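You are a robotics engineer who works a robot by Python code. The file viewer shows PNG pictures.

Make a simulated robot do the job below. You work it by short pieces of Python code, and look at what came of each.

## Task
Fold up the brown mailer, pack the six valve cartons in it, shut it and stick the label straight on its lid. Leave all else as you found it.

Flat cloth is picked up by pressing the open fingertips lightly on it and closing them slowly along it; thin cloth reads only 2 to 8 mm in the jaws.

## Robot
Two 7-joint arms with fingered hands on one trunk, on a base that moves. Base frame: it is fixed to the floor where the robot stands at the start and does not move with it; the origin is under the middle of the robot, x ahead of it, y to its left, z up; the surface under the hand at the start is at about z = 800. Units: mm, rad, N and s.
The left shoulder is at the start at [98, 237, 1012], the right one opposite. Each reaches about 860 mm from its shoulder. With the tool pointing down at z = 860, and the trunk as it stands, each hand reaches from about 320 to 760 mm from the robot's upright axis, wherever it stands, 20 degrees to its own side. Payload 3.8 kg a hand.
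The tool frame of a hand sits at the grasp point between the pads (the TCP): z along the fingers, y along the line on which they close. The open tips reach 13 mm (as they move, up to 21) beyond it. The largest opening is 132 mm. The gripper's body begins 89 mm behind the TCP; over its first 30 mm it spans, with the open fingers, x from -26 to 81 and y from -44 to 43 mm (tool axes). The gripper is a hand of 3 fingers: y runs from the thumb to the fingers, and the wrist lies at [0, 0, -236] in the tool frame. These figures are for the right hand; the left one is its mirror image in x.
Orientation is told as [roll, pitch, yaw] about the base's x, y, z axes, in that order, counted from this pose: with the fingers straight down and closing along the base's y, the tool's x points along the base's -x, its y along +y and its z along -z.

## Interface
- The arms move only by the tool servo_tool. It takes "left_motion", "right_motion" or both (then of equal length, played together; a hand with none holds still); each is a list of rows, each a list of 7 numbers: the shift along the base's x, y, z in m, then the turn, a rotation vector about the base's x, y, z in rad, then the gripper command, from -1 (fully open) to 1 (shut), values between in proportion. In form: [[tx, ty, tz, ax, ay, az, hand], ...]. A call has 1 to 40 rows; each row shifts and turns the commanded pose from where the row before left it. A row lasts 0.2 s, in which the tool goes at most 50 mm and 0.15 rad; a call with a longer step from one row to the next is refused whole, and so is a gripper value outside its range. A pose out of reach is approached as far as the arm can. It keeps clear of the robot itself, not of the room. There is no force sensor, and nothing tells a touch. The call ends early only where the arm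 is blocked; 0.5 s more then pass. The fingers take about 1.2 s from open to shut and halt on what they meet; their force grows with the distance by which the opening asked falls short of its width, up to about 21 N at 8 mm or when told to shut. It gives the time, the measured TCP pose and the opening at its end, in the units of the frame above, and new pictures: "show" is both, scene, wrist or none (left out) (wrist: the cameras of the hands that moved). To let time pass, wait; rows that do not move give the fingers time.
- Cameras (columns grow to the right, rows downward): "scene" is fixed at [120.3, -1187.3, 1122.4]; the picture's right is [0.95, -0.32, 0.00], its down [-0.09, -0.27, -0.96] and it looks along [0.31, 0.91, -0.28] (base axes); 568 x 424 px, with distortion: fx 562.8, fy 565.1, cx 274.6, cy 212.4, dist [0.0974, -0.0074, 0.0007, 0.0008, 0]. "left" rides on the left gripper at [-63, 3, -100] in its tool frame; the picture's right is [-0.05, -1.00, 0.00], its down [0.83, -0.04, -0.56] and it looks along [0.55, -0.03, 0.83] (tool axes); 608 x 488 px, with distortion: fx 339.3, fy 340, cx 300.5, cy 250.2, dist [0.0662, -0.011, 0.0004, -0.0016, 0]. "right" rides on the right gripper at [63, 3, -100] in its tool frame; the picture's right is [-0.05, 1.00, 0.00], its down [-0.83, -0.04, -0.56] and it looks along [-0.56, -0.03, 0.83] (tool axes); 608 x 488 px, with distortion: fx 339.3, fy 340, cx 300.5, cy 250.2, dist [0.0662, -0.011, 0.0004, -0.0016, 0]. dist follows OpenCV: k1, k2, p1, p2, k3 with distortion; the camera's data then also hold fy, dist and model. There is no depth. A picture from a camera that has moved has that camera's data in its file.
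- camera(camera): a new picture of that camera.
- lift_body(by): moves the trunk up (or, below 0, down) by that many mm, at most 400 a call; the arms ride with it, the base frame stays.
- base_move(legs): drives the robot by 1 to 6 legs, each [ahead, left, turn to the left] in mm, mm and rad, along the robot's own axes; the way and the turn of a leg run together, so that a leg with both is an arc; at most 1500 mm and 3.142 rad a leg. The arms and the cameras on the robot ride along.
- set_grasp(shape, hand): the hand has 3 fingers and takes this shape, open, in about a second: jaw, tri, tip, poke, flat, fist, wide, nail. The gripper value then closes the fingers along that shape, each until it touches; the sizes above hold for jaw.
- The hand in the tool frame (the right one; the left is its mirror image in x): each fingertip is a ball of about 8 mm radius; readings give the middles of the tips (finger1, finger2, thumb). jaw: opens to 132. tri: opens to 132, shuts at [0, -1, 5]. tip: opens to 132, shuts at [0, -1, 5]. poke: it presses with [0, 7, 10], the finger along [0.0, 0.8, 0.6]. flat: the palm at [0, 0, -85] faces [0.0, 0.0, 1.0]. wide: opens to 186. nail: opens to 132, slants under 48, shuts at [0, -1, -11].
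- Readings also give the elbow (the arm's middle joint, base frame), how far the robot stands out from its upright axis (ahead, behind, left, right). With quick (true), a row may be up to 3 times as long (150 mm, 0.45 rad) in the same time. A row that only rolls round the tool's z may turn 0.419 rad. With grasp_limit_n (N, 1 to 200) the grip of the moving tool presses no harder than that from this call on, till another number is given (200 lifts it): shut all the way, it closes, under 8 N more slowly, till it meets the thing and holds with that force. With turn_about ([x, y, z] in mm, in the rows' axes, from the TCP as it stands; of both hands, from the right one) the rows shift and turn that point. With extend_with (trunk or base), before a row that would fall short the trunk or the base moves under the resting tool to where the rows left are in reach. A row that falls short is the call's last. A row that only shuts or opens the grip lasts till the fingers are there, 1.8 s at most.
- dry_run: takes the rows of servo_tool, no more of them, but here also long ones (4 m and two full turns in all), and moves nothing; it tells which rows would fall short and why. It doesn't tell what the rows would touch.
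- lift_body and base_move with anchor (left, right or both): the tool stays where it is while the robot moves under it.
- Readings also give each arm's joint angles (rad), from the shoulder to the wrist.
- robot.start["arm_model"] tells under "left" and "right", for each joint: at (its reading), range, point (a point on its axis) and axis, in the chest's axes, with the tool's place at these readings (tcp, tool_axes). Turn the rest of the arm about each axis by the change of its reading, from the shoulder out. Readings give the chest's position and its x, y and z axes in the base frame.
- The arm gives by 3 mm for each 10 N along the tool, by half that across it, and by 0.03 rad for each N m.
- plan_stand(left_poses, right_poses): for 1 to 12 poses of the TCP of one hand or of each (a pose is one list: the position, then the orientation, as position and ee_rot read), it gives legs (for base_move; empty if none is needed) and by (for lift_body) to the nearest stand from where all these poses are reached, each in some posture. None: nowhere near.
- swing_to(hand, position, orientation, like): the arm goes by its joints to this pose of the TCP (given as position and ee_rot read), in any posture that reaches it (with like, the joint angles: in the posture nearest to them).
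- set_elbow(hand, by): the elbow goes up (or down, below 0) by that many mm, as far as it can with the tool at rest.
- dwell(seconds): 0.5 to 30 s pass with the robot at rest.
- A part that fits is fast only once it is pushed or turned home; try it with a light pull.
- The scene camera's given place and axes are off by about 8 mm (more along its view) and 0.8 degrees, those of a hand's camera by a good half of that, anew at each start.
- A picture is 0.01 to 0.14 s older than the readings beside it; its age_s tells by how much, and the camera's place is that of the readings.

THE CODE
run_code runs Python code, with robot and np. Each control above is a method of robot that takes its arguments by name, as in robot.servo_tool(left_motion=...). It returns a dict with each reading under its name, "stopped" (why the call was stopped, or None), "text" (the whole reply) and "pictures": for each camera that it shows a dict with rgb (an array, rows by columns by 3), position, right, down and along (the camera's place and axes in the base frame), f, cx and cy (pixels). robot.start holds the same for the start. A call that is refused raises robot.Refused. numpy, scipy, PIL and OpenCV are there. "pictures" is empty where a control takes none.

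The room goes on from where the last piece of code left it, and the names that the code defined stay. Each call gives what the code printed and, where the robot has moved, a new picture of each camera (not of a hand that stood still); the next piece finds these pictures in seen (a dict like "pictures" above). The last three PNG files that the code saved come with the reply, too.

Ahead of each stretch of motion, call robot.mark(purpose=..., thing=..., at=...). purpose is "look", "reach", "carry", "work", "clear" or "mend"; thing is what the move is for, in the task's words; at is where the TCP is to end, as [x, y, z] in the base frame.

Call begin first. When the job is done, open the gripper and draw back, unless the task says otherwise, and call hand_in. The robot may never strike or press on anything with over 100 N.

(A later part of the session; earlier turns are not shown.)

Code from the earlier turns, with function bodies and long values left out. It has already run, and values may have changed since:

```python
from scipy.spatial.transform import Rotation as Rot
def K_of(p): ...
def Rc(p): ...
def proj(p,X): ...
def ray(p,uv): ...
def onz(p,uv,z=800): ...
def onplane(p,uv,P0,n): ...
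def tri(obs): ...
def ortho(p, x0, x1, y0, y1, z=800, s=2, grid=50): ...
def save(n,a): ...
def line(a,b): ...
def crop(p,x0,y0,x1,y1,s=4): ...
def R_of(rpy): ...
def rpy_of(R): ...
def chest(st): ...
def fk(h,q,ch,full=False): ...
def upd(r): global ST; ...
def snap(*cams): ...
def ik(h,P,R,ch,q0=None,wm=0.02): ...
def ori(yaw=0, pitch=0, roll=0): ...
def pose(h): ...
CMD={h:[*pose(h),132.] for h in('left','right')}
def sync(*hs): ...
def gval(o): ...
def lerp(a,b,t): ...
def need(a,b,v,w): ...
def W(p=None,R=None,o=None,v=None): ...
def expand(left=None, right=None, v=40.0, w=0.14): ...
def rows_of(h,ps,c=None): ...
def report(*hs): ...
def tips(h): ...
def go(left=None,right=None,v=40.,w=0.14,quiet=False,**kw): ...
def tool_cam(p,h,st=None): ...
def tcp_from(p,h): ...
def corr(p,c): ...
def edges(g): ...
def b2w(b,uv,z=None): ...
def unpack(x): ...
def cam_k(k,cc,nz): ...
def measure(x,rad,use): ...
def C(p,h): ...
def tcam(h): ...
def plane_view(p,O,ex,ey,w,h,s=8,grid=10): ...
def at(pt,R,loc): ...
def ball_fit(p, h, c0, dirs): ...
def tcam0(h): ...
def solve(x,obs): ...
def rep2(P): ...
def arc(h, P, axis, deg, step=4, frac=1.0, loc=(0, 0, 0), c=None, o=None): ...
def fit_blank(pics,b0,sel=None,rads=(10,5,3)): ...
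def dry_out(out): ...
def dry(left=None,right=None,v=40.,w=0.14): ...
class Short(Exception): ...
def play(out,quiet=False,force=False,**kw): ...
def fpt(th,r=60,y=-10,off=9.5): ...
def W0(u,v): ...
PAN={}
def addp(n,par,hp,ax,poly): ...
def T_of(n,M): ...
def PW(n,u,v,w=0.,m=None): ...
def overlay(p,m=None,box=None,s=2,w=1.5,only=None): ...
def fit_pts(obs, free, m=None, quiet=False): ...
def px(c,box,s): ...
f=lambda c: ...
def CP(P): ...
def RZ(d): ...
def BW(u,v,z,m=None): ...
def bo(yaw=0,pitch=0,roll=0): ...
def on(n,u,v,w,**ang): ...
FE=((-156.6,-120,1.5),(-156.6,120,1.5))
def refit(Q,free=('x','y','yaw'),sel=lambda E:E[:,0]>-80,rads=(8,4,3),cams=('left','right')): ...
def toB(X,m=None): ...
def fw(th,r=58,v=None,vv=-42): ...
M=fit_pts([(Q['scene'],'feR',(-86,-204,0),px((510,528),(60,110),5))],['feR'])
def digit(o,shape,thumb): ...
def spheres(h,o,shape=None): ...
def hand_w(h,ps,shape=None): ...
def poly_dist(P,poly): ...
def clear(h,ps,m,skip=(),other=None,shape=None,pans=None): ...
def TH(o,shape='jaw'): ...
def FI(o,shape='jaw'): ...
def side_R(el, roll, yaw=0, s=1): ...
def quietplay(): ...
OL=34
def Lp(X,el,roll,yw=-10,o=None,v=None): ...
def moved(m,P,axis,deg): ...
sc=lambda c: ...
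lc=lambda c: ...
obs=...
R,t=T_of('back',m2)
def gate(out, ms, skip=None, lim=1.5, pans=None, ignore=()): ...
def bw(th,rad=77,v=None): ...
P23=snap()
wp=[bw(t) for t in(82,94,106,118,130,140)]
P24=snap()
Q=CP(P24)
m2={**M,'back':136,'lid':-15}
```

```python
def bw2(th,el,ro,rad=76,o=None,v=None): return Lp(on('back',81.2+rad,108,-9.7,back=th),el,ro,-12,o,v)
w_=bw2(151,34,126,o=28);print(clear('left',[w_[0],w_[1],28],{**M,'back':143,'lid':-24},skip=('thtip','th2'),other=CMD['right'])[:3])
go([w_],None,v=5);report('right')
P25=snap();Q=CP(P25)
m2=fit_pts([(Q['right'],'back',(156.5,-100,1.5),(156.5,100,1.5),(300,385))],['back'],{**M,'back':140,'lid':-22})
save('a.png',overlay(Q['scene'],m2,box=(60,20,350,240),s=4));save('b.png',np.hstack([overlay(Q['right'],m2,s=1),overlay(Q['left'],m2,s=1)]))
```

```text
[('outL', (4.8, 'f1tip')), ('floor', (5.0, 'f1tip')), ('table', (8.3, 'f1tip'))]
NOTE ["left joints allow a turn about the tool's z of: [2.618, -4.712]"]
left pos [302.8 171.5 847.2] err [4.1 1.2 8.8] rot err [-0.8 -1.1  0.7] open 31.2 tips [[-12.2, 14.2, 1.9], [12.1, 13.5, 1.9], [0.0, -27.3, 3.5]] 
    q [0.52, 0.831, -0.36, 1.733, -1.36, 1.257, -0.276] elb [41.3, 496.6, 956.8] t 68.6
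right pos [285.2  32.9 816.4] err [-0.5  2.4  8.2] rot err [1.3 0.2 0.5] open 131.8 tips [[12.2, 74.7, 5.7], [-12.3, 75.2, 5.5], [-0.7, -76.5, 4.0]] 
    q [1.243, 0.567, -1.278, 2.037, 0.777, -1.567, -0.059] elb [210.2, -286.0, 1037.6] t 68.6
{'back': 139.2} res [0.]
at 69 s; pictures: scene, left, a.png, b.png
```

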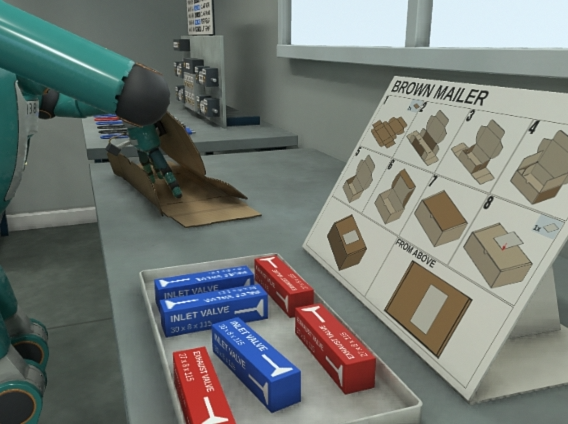

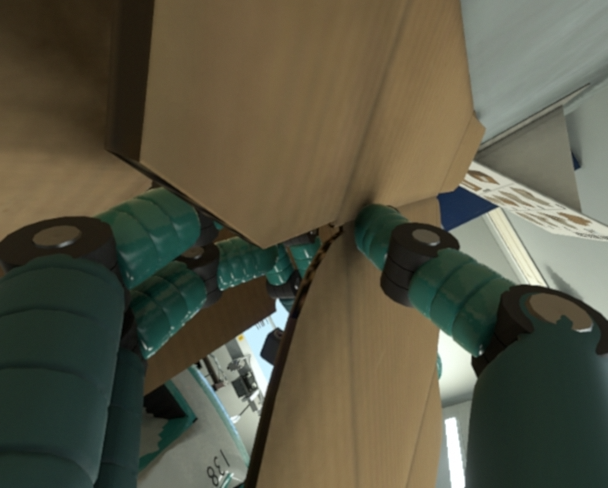

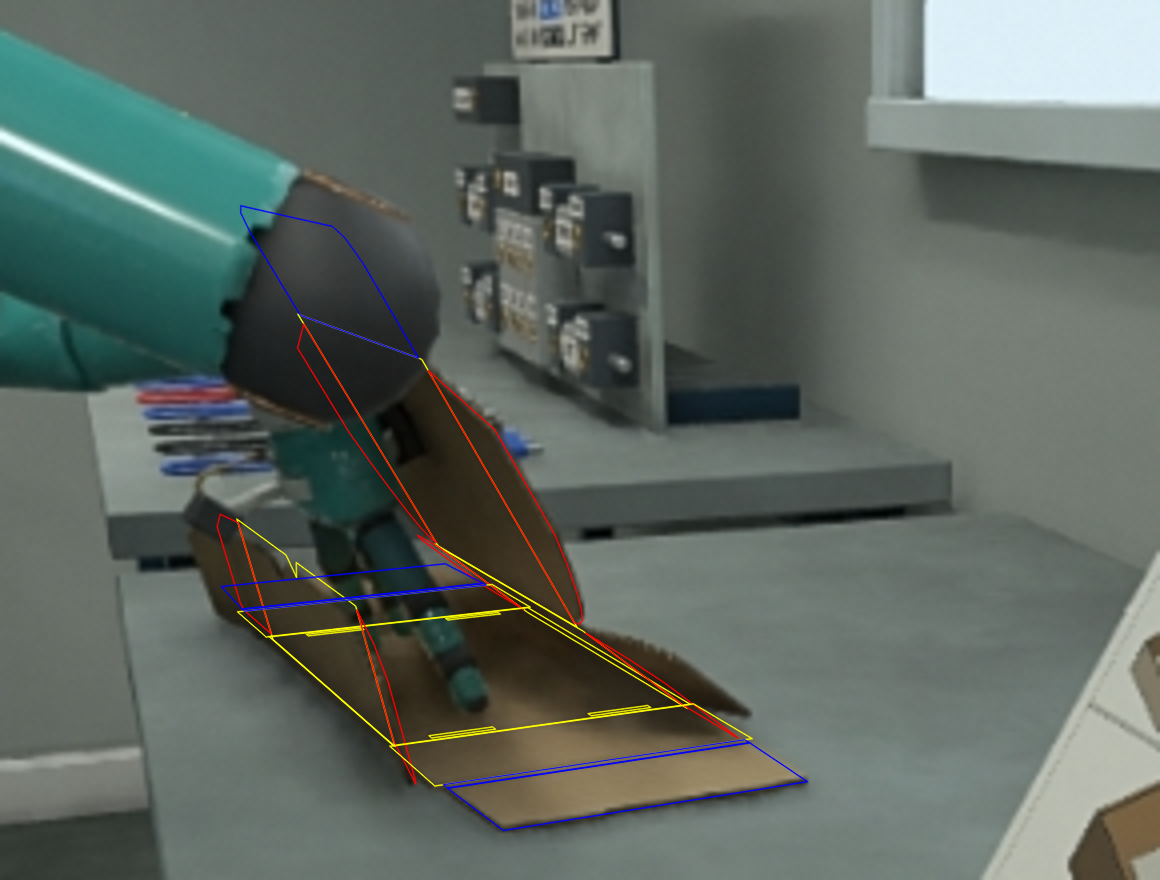

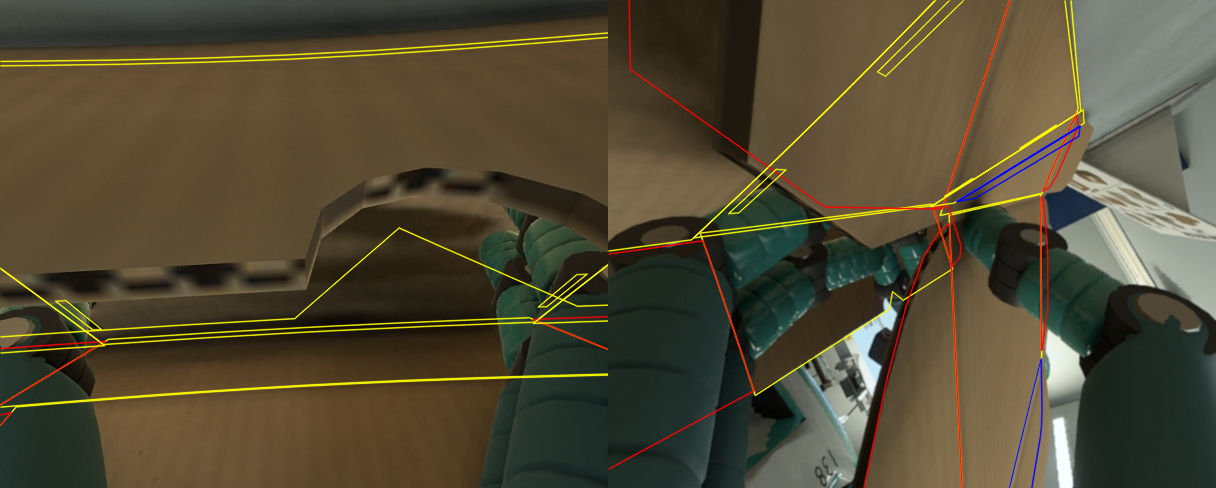

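```python
OL=34
wp=[bw2(132,27,114,o=34),bw(115),bw(98),bw(80),bw(62)]
last=wp[-1];wp.append(W(last[0]+RZ(M['yaw'])@[0,45,6],last[1]));wp.append(W(last[0]+RZ(M['yaw'])@[-4,125,10],last[1]))
robot.mark(purpose='clear',thing='brown mailer back wall',at=wp[-1][0].round().tolist())
go(wp,None,v=25)
P26=snap();Q=CP(P26);M.update(back=69,lid=0)
save('a.png',overlay(Q['scene'],box=(60,20,350,240),s=4));save('b.png',np.hstack([overlay(Q['right'],s=1),overlay(Q['left'],s=1)]))
```

```text
NOTE ["left joints allow a turn about the tool's z of: [3.491, -2.793]"]
left pos [376.6 299.  891.4] err [-2.9  1.4  0.3] rot err [ 0.  -0.2  0.1] open 34.1 tips [[-11.6, 23.7, 4.3], [12.2, 24.6, 5.5], [-0.7, -26.2, 4.1]] 
    q [0.754, 0.885, -0.368, 0.993, -0.864, 1.63, 0.483] elb [98.4, 494.8, 1004.6] t 73.2
at 73 s; pictures: scene, left, a.png, b.png
```

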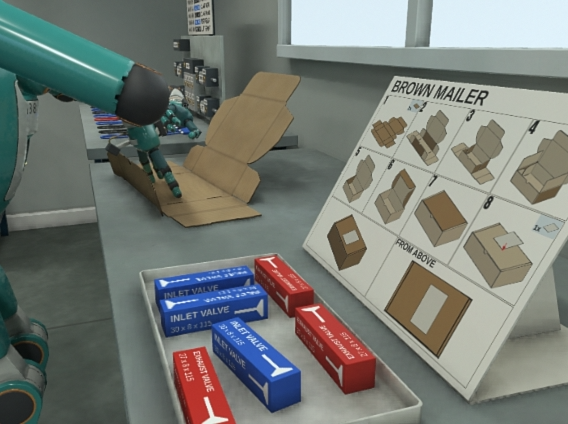

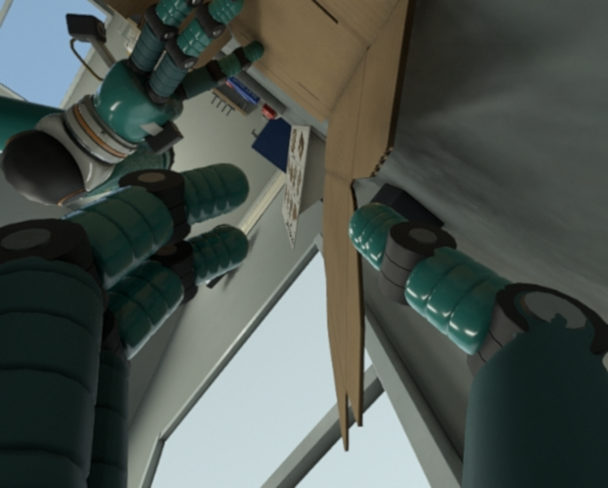

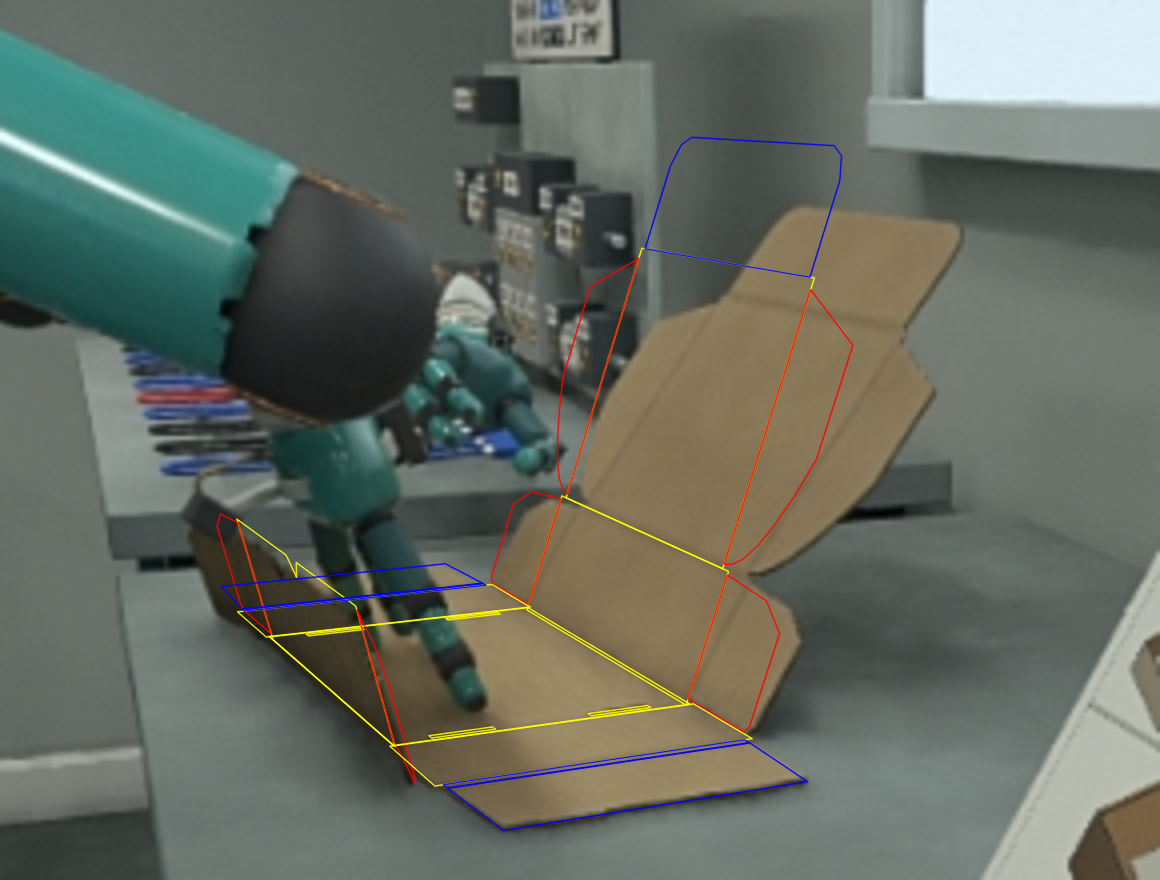

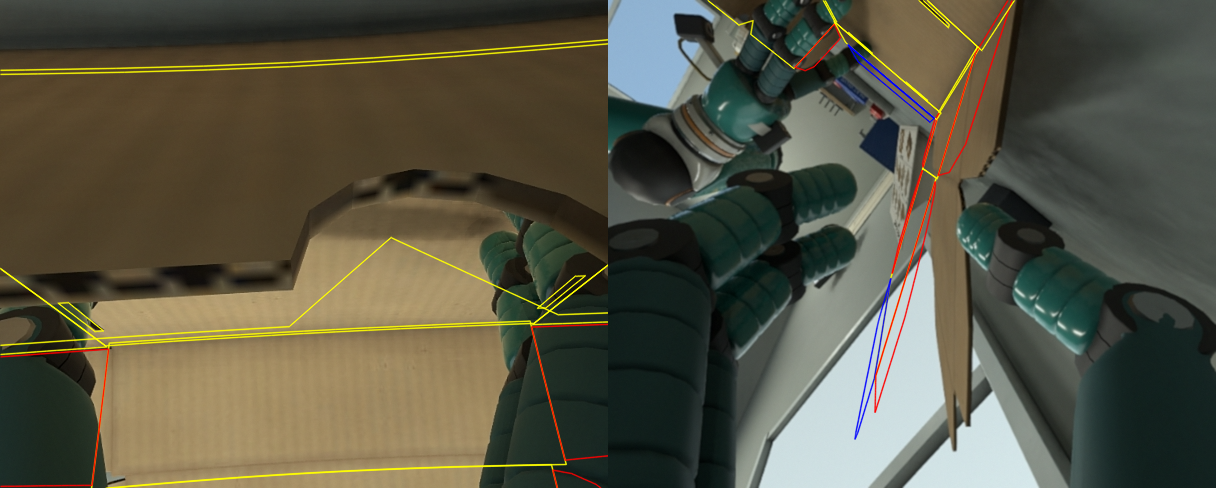

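```python
sc=lambda c:px(c,(60,20),4)
obs=[(Q['scene'],'wingR',(286.5,-185.7,1.5),sc((934,388))),(Q['scene'],'wingL',(286.5,185.7,1.5),sc((660,321))),(Q['scene'],'wingR',(157.7,-120.8,1.5),sc((748,573))),(Q['scene'],'lid',(316.3,-117,1.5),sc((903,329))),(Q['scene'],'beR',(138.5,-205.2,1.5),sc((800,636))),
(Q['scene'],'tuck',(386,-90,1.5),(386,90,1.5),sc((880,214))),(Q['left'],'beL',(138.5,205.2,1.5),(387,147)),(Q['left'],'wingL',(286.5,185.7,1.5),(360,426)),(Q['left'],'wingL',(157.7,120.8,1.5),(350,180))]
M=fit_pts(obs,['back','lid','tuck','beL','beR'],{**M,'back':57,'lid':-4})
M=fit_pts([(Q['right'],'front',*FE,(150,297))],['front']);M['feL']=-12
save('a.png',overlay(Q['scene'],box=(60,20,350,240),s=4));save('b.png',np.hstack([overlay(Q['right'],s=1),overlay(Q['left'],s=1)]))
```

```text
{'back': 57.7, 'lid': -5.6, 'tuck': -3.6, 'beL': -0.7, 'beR': -0.2} res [-0.2  0.2 -0.4  0.4 -0.4  0.6 -0.4 -0.3 -0.5  1.  -0.  -0.1  3.1  0.1 -0.8 -0.1  4.3]
{'front': 75.5} res [0.]
at 73 s; pictures: a.png, b.png
```

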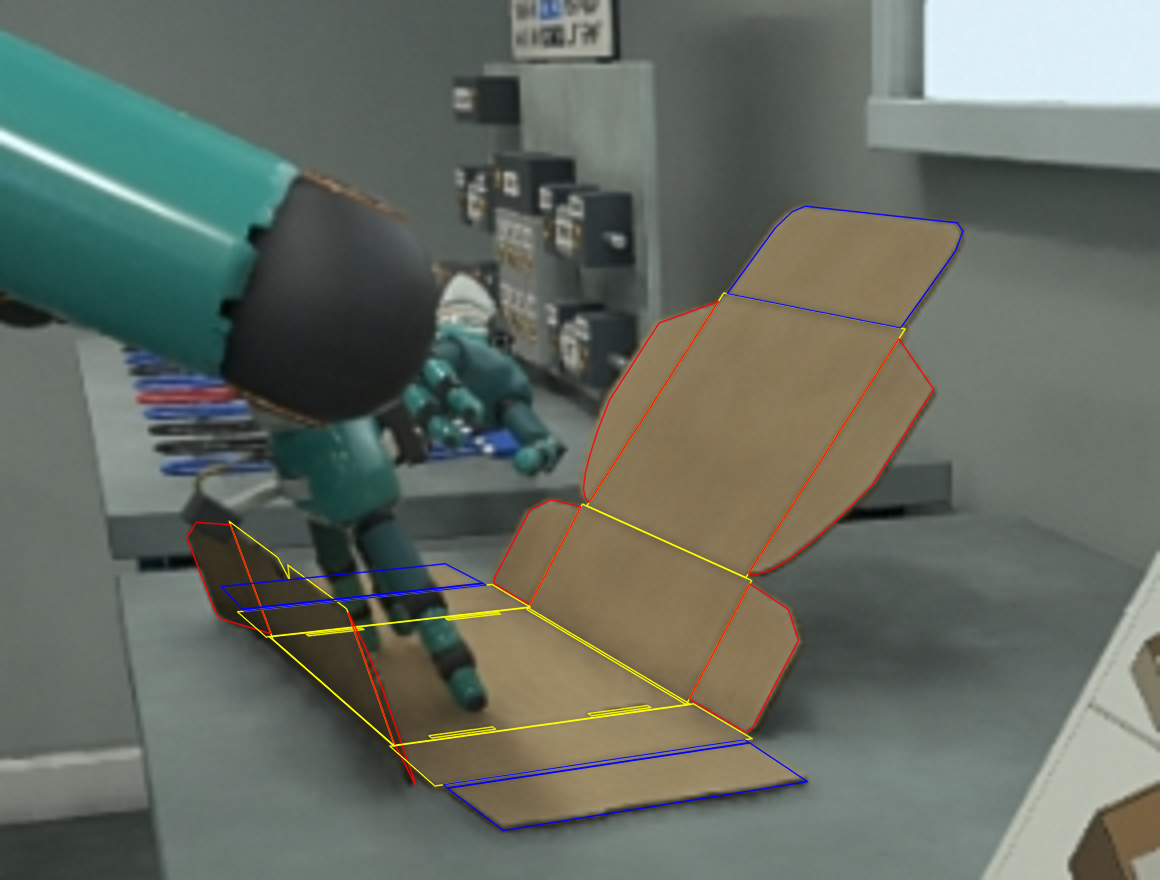

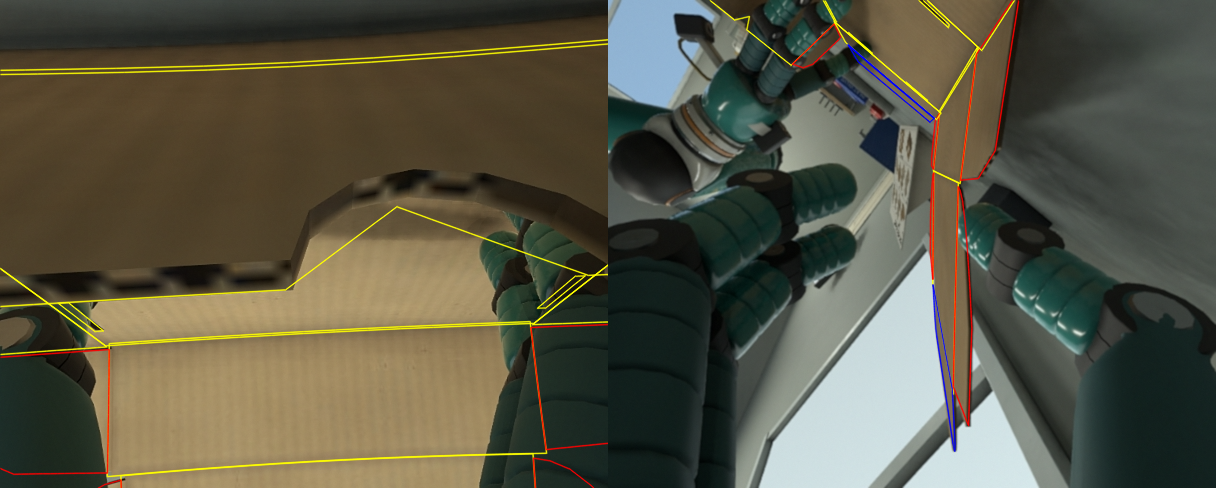

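```python
TIP=np.array([0,0,4.7])
def touch(h,R,m,pan,loc,side=-1,o=0.,tool=TIP,shape=None):
    # put tool point at panel coords loc (u,v), then slide along the normal till the hand touches that face
    Rp,t=T_of(pan,m);n=Rp[:,2]*side;w=70.
    for _ in range(40):
        ps=[at(Rp@[loc[0],loc[1],0]+t+n*w,R,tool),R,o];X,r,tag=hand_w(h,ps,shape);d=poly_dist((X-t)@Rp,PAN[pan][3])-r
        if d.min()<0.1:break
        w-=d.min()
    i=d.argmin();return ps,str(tag[i]),((X[i]-t)@Rp).round(0)
def side_R(el,roll,yaw=0,s=1):
    y0=Rot.from_euler('y',-roll,degrees=True).as_matrix()
    B=np.array([[0,0,0],[0,0,-s],[0,1,0]],float);B[:,0]=np.cross(B[:,1],B[:,2])
    return RZ(M['yaw']+yaw*s)@Rot.from_euler('x',el*s,degrees=True).as_matrix()@y0@B
def ear_pose(h,ear,e,wall,el,ro,yw,r=60,hh=30,shape=None):
    s=1 if ear[2]=='L' else -1;mm=1 if ear[0]=='b' else -1
    m={**M,ear:e,('back' if mm>0 else 'front'):wall}
    ps,tag,loc=touch(h,side_R(el,ro,yw,s),m,ear,(mm*(81.2+hh),s*(128.5+r)),shape=shape)
    return ps,tag,loc,m
for e,wall in((0,62),(30,64),(60,62),(90,58),(125,55),(160,52)):
    res=[]
    for el in(30,40,50,60):
        for ro in(-45,-30,-15,0,15,30,45):
            for yw in(-30,-15,0,15):
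                ps,tag,loc,m=ear_pose('left','beL',e,wall,el,ro,yw,hh=38 if e<20 else 32)
                if not(tag.endswith('tip') or tag.endswith('2')):continue
                c=[x for x in clear('left',ps,m,other=CMD['right'],pans=('back','lid','wingL','floor','outL','inL','front','feL'))]
                res.append((min(c[0][1][0],12),el,ro,yw,tag,loc.tolist(),c[0]))
    res.sort(key=lambda r:(-r[0],abs(r[1]-40)+abs(r[2])+abs(r[3]+10)));print(e,len(res));[print('   ',r) for r in res[:3]]
```

```text
0 15
    (12, 40, -45, -15, 'f1tip', [126.0, 180.0, -10.0], ('table', (13.8, 'thtip')))
    (12, 40, -45, 0, 'th2', [113.0, 208.0, -10.0], ('table', (13.0, 'thtip')))
    (12, 30, -45, -15, 'f1tip', [128.0, 182.0, -10.0], ('table', (12.8, 'th1')))
30 35
    (12, 40, -30, -15, 'f12', [140.0, 189.0, -11.0], ('outL', (17.1, 'thtip')))
    (12, 40, -15, -30, 'f12', [137.0, 196.0, -11.0], ('outL', (16.4, 'thtip')))
    (12, 40, 15, -30, 'f12', [128.0, 208.0, -10.0], ('outL', (18.1, 'thtip')))
60 74
    (12, 40, 0, -15, 'f12', [132.0, 209.0, -10.0], ('outL', (30.9, 'thtip')))
    (12, 40, 0, 0, 'f12', [132.0, 207.0, -10.0], ('outL', (30.2, 'thtip')))
    (12, 30, 0, -15, 'f12', [128.0, 208.0, -10.0], ('inL', (22.5, 'th1')))
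90 109
    (12, 40, 0, -15, 'f2tip', [124.0, 183.0, -10.0], ('outL', (42.7, 'thtip')))
    (12, 40, 0, 0, 'f1tip', [112.0, 202.0, -10.0], ('outL', (42.7, 'thtip')))
    (12, 30, 0, -15, 'f2tip', [125.0, 183.0, -10.0], ('outL', (33.1, 'th1')))
125 112
    (12, 40, 0, -15, 'f2tip', [124.0, 189.0, -10.0], ('back', (42.5, 'th1')))
    (12, 40, 0, 0, 'f2tip', [125.0, 187.0, -10.0], ('back', (43.4, 'f2tip')))
    (12, 30, 0, -15, 'f2tip', [125.0, 189.0, -10.0], ('outL', (34.7, 'th1')))
160 92
    (12, 40, 0, 0, 'f2tip', [125.0, 192.0, -10.0], ('back', (21.1, 'f2tip')))
    (12, 50, 0, -15, 'f2tip', [123.0, 196.0, -10.0], ('back', (18.2, 'th1')))
    (12, 30, 0, 0, 'f2tip', [126.0, 191.0, -10.0], ('back', (16.4, 'th1')))
at 73 s; pictures: none, as the robot has not moved
```

```python
def PWp(ps,v=None): return W(ps[0],ps[1],ps[2],v)
def ear_path(h,ear,walls,es,el=40,ro0=-45,hh0=38,hh1=30,r=60,yw=(-15,-5),shape=None):
    out=[];ms=[]
    for e in es:
        ps,tag,loc,m=ear_pose(h,ear,e,np.interp(e,[0,30,90,160],walls),el,np.interp(e,[0,30,70],[ro0,ro0*0.6,0]),np.interp(e,[0,100,160],[yw[0],yw[0],yw[1]]),r,np.interp(e,[0,40],[hh0,hh1]),shape)
        out.append(ps);ms.append(m)
    return out,ms
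es=[0,15,30,45,60,80,100,120,140,152,164]
pp_,ms=ear_path('left','beL',[60,64,58,52],es)
for ps,m in zip(pp_,ms): print(m['beL'],toB(ps[0]).round(),[c for c in clear('left',ps,m,other=CMD['right']) if c[0]!='beL'][:1])
n0=-T_of('beL',M)[0][:,2];vdir=RZ(M['yaw'])@[0,1,0];udir=RZ(M['yaw'])@[1,0,0]
p0=pp_[0];stand=p0[0]+udir*12
ap=[W(stand+vdir*55+[0,0,30],side_R(34,-10,-14),0),W(stand+vdir*35+[0,0,4],p0[1]),W(stand,p0[1])]
out=expand(ap,None,v=30);gate(out,M)
dry(ap+[PWp(p) for p in pp_])
robot.mark(purpose='reach',thing='brown mailer back left ear',at=stand.round().tolist())
play(out,quiet=True)
robot.mark(purpose='work',thing='brown mailer back left ear',at=pp_[-1][0].round().tolist())
go([PWp(p) for p in pp_],None,v=15)
P27=snap();Q=CP(P27);m2=ms[-1]
save('a.png',overlay(Q['scene'],m2,box=(60,20,350,240),s=4));save('b.png',np.hstack([overlay(Q['right'],m2,s=1),overlay(Q['left'],m2,s=1)]))
```

```text
0 [118. 192.  28.] [('table', (12.4, 'thtip'))]
15 [105. 196.  33.] [('table', (16.1, 'thtip'))]
30 [ 90. 197.  37.] [('outL', (16.7, 'thtip'))]
45 [ 76. 194.  42.] [('outL', (21.3, 'thtip'))]
60 [ 62. 183.  51.] [('outL', (29.3, 'thtip'))]
80 [ 50. 161.  59.] [('outL', (38.2, 'thtip'))]
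100 [ 46. 140.  64.] [('outL', (42.8, 'thtip'))]
120 [ 48. 119.  65.] [('floor', (43.4, 'thtip'))]
140 [57. 98. 60.] [('back', (35.4, 'th1'))]
152 [65. 87. 55.] [('back', (26.4, 'th1'))]
164 [74. 79. 49.] [('back', (15.3, 'th1'))]
clearance [(6.4, 'left', 14, 'beL', 'f1tip'), (7.6, 'left', 15, 'beL', 'f12'), (8.2, 'left', 13, 'beL', 'f1tip')]
every row is in reach
NOTE ["left joints allow a turn about the tool's z of: [5.236, -0.698]"]
NOTE ["left joints allow a turn about the tool's z of: [5.061, -2.269]"]
left pos [374.9 137.5 848.2] err [-0.   0.4 -0.5] rot err [-0.2 -0.1 -0.2] open 0.2 tips [[-12.0, 2.9, 4.0], [12.4, 1.8, 3.9], [-0.1, -3.4, 1.7]] 
    q [0.866, 0.915, -0.747, 1.6, -1.316, 1.007, 2.086] elb [118.4, 489.8, 1019.5] t 81.0
at 81 s; pictures: scene, left, a.png, b.png
```

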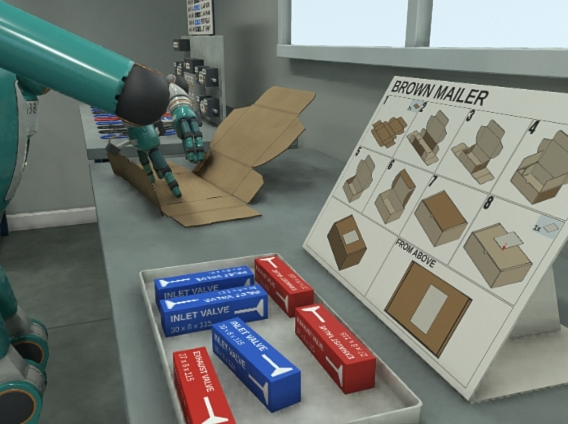

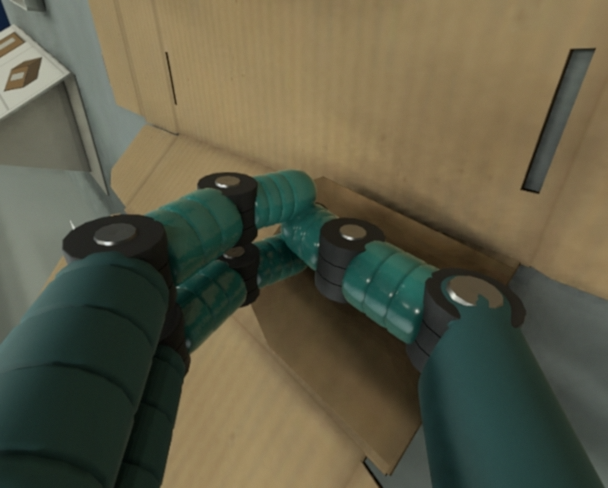

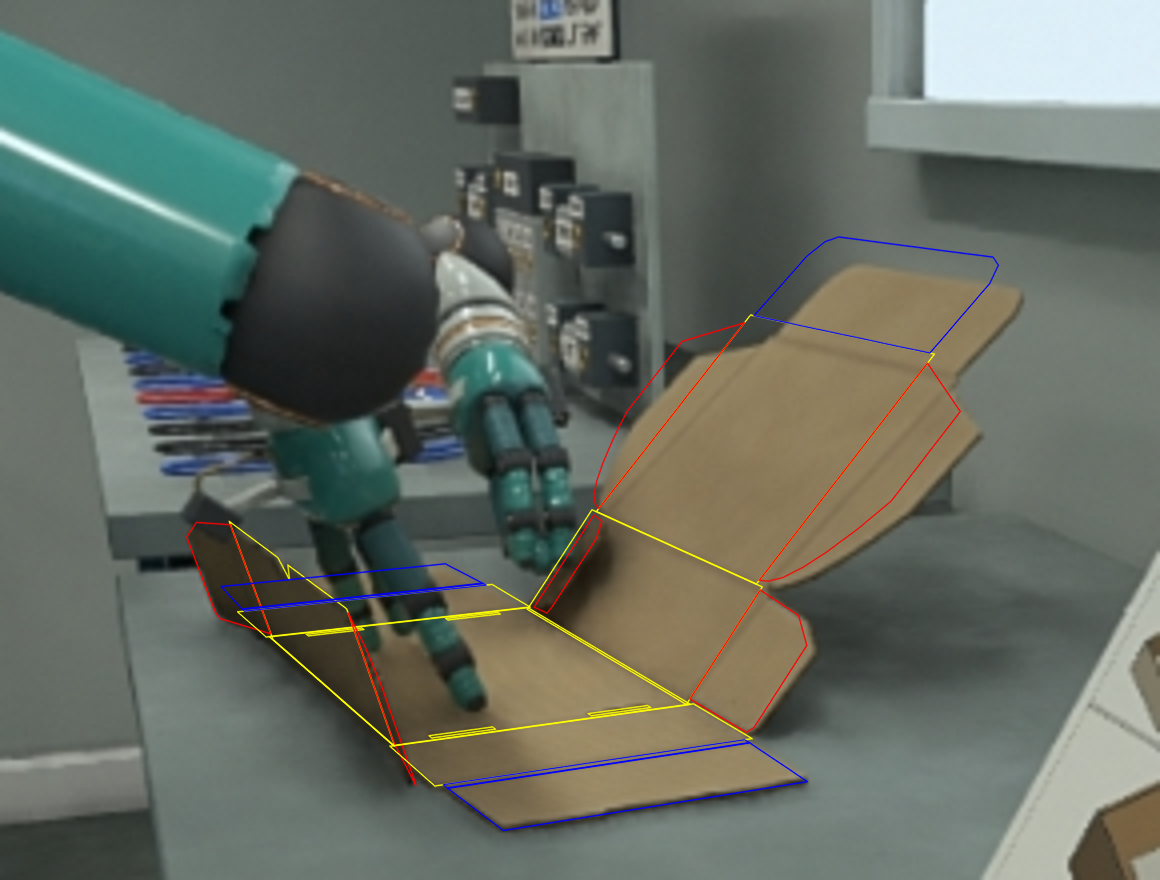

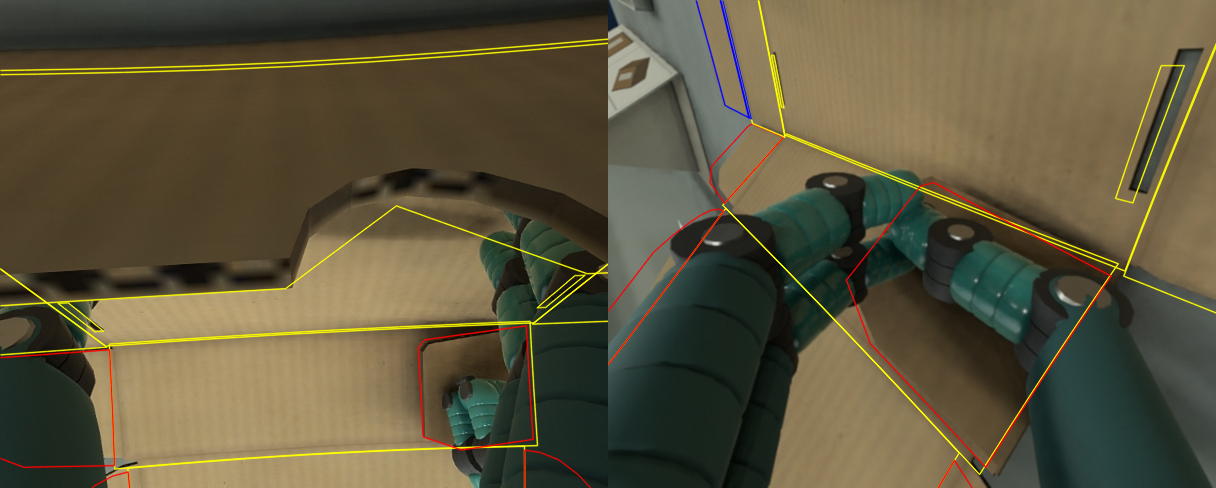

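```python
b=fit_blank([Q['left'],Q['scene']],[M['x'],M['y']+2,np.radians(M['yaw']),803.2],sel=lambda E:(abs(E[:,0])<80),rads=(12,6,3))
M.update(x=b[0],y=b[1],yaw=np.degrees(b[2]),z=801.7)
wp=[PWp(pp_[i]) for i in(8,6,5,4)]+[W(BW(10,215,850),side_R(40,0,-5))]
robot.mark(purpose='clear',thing='brown mailer back left ear',at=wp[-1][0].round().tolist())
go(wp,None,v=28)
P28=snap();Q=CP(P28);M['beL']=83
save('a.png',overlay(Q['scene'],box=(60,20,350,240),s=4));save('b.png',np.hstack([overlay(Q['right'],s=1),overlay(Q['left'],s=1)]))
```

```text
blank [310.168  50.449   0.143 803.2  ] n 41 res 0.43
NOTE ["left joints allow a turn about the tool's z of: [4.887, -2.269]"]
left pos [288.3 264.1 848.9] err [-1.1 -0.6 -1.1] rot err [ 0.  -0.2  0.1] open 0.2 tips [[-12.0, 2.9, 4.0], [12.4, 1.8, 3.9], [-0.1, -3.4, 1.7]] 
    q [0.483, 1.246, -0.531, 1.812, -1.096, 1.011, 1.843] elb [14.7, 570.9, 1062.7] t 83.3
at 83 s; pictures: scene, left, a.png, b.png
```

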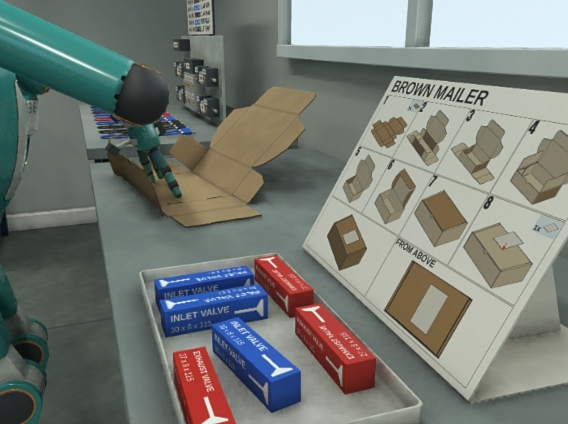

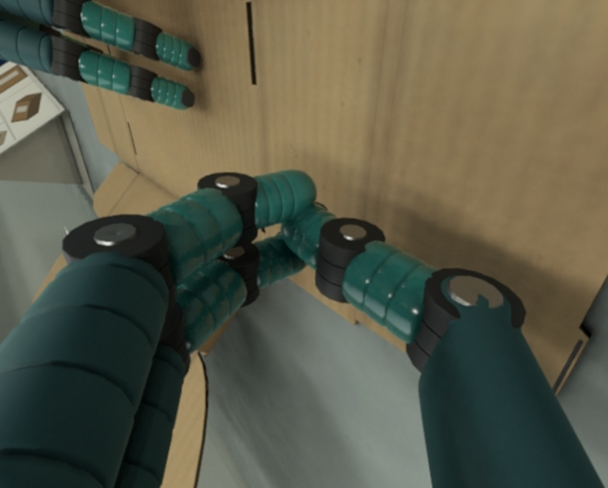

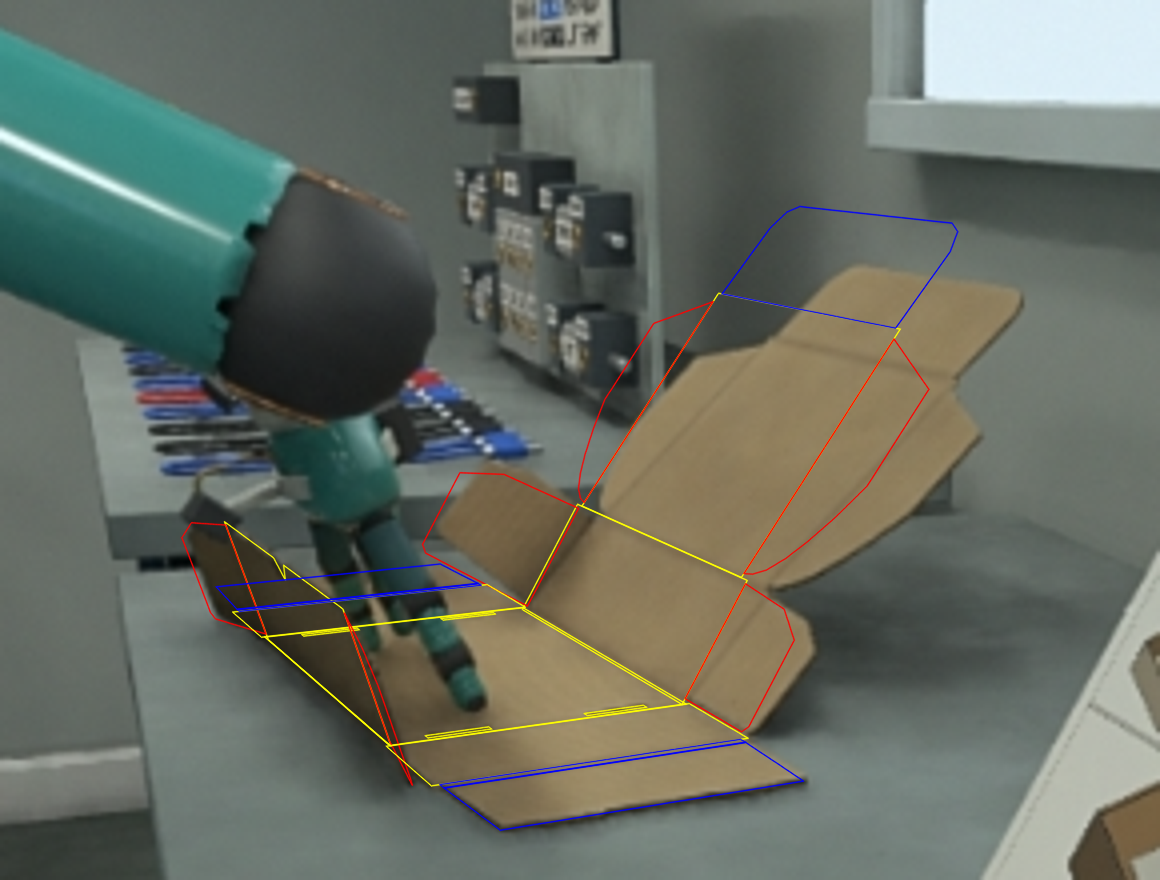

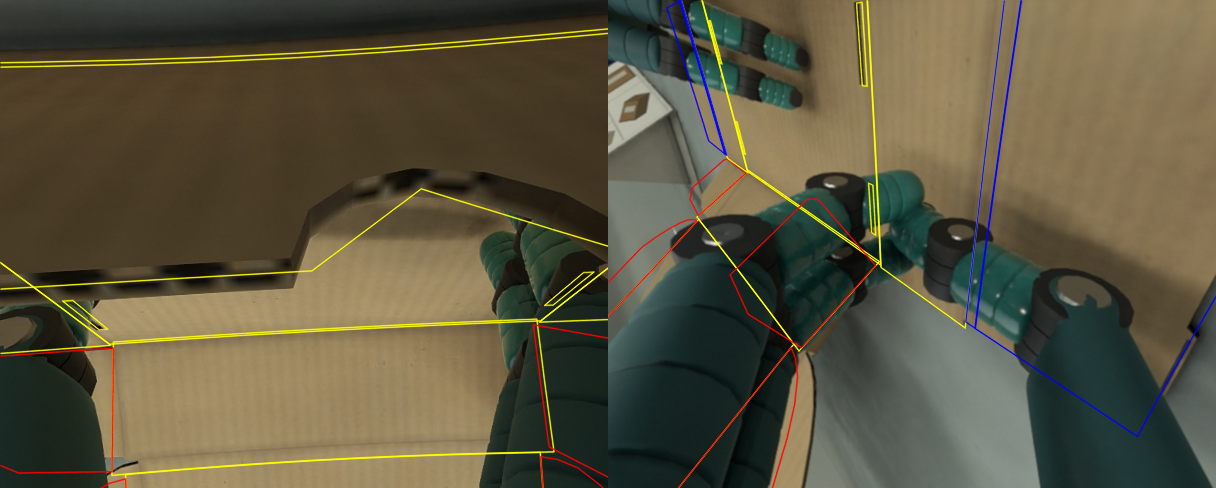

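```python
M.update(x=311.8,y=49.3,yaw=8.1)
obs=[(Q['scene'],'wingR',(286.5,-185.7,1.5),sc((982,435))),(Q['scene'],'wingL',(286.5,185.7,1.5),sc((696,356))),(Q['scene'],'wingR',(157.7,-120.8,1.5),sc((768,588))),(Q['scene'],'beR',(138.5,-205.2,1.5),sc((816,648))),
(Q['scene'],'beL',(138.5,205.2,0),sc((486,462))),(Q['scene'],'beL',(86,204,0),sc((436,526)))]
M=fit_pts(obs,['back','lid','beL'],M)
save('a.png',crop(P28['scene'],150,120,230,190,12))
for e,wall in((-12,76),(30,84),(60,80),(90,76),(125,72),(160,68)):
    res=[]
    for el in(30,40,50):
        for ro in(-30,-15,0,15,30,45):
            for yw in(-15,0,15,30):
                ps,tag,loc,m=ear_pose('left','feL',e,wall,el,ro,yw,hh=30 if e<20 else 26)
                if not(tag.endswith('tip') or tag.endswith('2')):continue
                c=[x for x in clear('left',ps,m,other=CMD['right'],pans=('back','beL','floor','outL','inL','front'))]
                res.append((min(c[0][1][0],10),el,ro,yw,tag,loc.tolist(),c[0]))
    res.sort(key=lambda r:(-r[0],abs(r[1]-40)+abs(r[2])+abs(r[3])));print(e,len(res));[print('   ',r) for r in res[:3]]
```

```text
{'back': 46.1, 'lid': -4.1, 'beL': 71.2} res [-0.6 -0.5  0.6  0.7 -0.4  0.5 -0.6  0.8  0.2 -0.   0.   0.5]
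-12 19
    (10, 50, 30, 15, 'f2tip', [-117.0, 178.0, -10.0], ('table', (10.7, 'thtip')))
    (10, 40, 45, 15, 'th2', [-109.0, 209.0, -10.0], ('table', (10.1, 'thtip')))
    (10, 50, 30, 30, 'f2tip', [-117.0, 180.0, -10.0], ('table', (10.2, 'thtip')))
30 57
    (10, 40, 0, 0, 'f22', [-134.0, 192.0, -10.0], ('outL', (10.4, 'thtip')))
    (10, 40, 0, 15, 'f22', [-134.0, 195.0, -10.0], ('outL', (10.5, 'thtip')))
    (10, 40, 15, 0, 'f2tip', [-114.0, 187.0, -10.0], ('outL', (11.0, 'thtip')))
60 71
    (10, 40, 0, 0, 'f22', [-133.0, 201.0, -10.0], ('outL', (16.4, 'thtip')))
    (10, 50, 0, 0, 'f22', [-132.0, 198.0, -11.0], ('outL', (17.2, 'thtip')))
    (10, 40, -15, 0, 'f22', [-129.0, 206.0, -10.0], ('outL', (16.6, 'thtip')))
90 72
    (10, 40, 0, 0, 'f2tip', [-110.0, 202.0, -10.0], ('outL', (23.5, 'thtip')))
    (10, 30, 0, 0, 'f2tip', [-111.0, 202.0, -10.0], ('outL', (13.9, 'th1')))
    (10, 50, 0, 0, 'f12', [-136.0, 183.0, -10.0], ('outL', (24.7, 'thtip')))
125 71
    (10, 40, 0, 0, 'f1tip', [-117.0, 184.0, -10.0], ('floor', (27.2, 'thtip')))
    (10, 30, 0, 0, 'f1tip', [-118.0, 183.0, -10.0], ('outL', (17.4, 'th1')))
    (10, 50, 0, 0, 'f1tip', [-116.0, 184.0, -10.0], ('floor', (28.6, 'thtip')))
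160 55
    (10, 30, 0, 0, 'f1tip', [-118.0, 190.0, -10.0], ('other', (10.7, 'f2tip/f21')))
    (10, 30, -15, 0, 'f1tip', [-120.0, 192.0, -10.0], ('other', (10.4, 'f2tip/f11')))
    (10, 30, 15, 0, 'f1tip', [-116.0, 187.0, -10.0], ('other', (10.8, 'f2tip/f21')))
at 83 s; pictures: a.png
```

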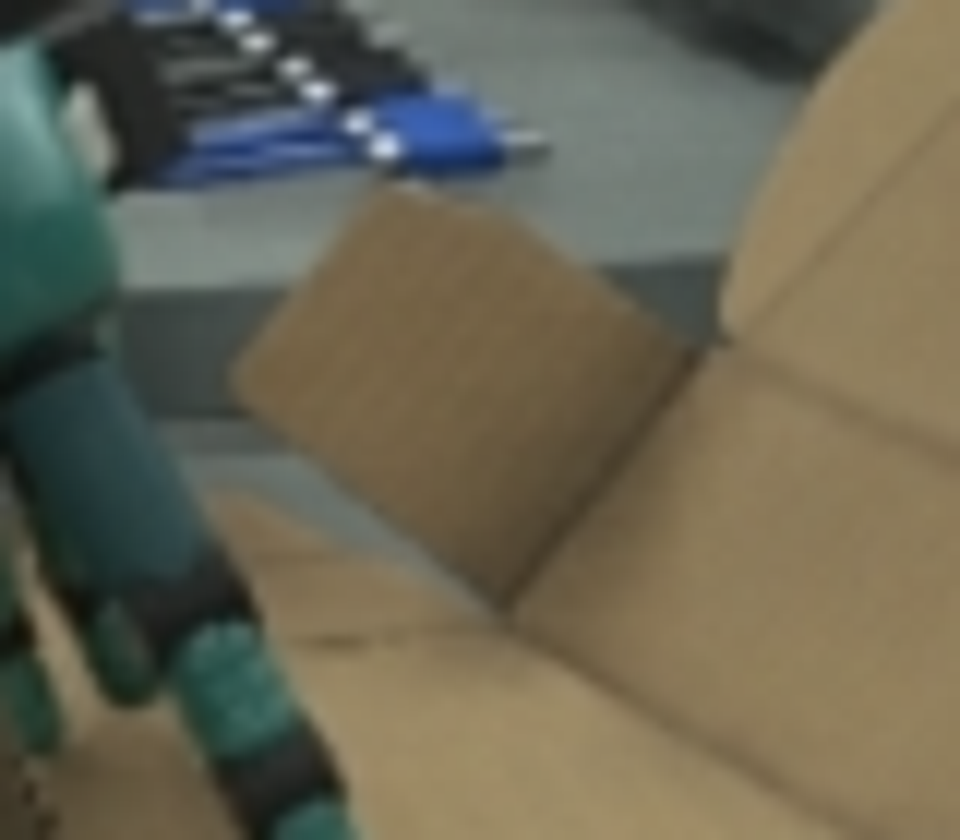

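```python
es=[-12,5,20,35,55,80,100,120,140,155,168,180]
pp_,ms=ear_path('left','feL',[78,84,76,68],es,el=42,ro0=35,hh0=32,hh1=26,yw=(8,0))
for ps,m in zip(pp_,ms): print(m['feL'],toB(ps[0]).round(),[c for c in clear('left',ps,m,other=CMD['right']) if c[0]!='feL'][:1])
p0=pp_[0];stand=p0[0]-udir*12
ap=[W(BW(-60,240,852),side_R(41,15,2)),W(stand+vdir*48+[0,0,8],p0[1]),W(stand,p0[1])]
out=expand(ap,None,v=35);gate(out,M)
assert dry(ap+[PWp(p) for p in pp_])
robot.mark(purpose='reach',thing='brown mailer front left ear',at=stand.round().tolist())
play(out,quiet=True)
robot.mark(purpose='work',thing='brown mailer front left ear',at=pp_[-2][0].round().tolist())
go([PWp(p) for p in pp_],None,v=15)
P29=snap();Q=CP(P29);m2=ms[-1]
save('a.png',overlay(Q['scene'],m2,box=(60,20,350,240),s=4));save('b.png',np.hstack([overlay(Q['right'],m2,s=1),overlay(Q['left'],m2,s=1)]))
```

```text
-12 [-121.  186.   29.] [('table', (12.8, 'thtip'))]
5 [-101.  193.   33.] [('table', (16.3, 'thtip'))]
20 [-85. 196.  34.] [('outL', (13.4, 'thtip'))]
35 [-69. 194.  33.] [('outL', (12.8, 'thtip'))]
55 [-50. 185.  36.] [('outL', (15.5, 'thtip'))]
80 [-33. 160.  42.] [('outL', (21.6, 'thtip'))]
100 [-28. 140.  46.] [('outL', (25.4, 'thtip'))]
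120 [-30. 120.  48.] [('floor', (27.4, 'thtip'))]
140 [-39.  99.  48.] [('other', (23.4, 'f2tip/f21'))]
155 [-50.  86.  45.] [('other', (11.3, 'f2tip/f21'))]
168 [-62.  77.  41.] [('other', (3.1, 'f2tip/f11'))]
180 [-74.  72.  36.] [('other', (-1.1, 'f2tip/f11'))]
clearance [(8.5, 'left', 6, 'feL', 'f2tip'), (9.8, 'left', 7, 'feL', 'th2'), (13.0, 'left', 4, 'feL', 'f22')]
every row is in reach
NOTE ["left joints allow a turn about the tool's z of: [4.887, -1.222]"]
NOTE ["left joints allow a turn about the tool's z of: [6.283, -0.524]"]
left pos [225.9 110.8 834.6] err [-2.9  0.6 -1.4] rot err [-0.2 -0.3  0.1] open 0.2 tips [[-11.8, 2.4, 3.0], [12.4, 1.8, 3.9], [-0.1, -3.4, 1.7]] 
    q [0.543, 1.035, -0.747, 2.196, -1.808, 0.815, 2.623] elb [35.0, 531.1, 1008.8] t 90.6
at 91 s; pictures: scene, left, a.png, b.png
```

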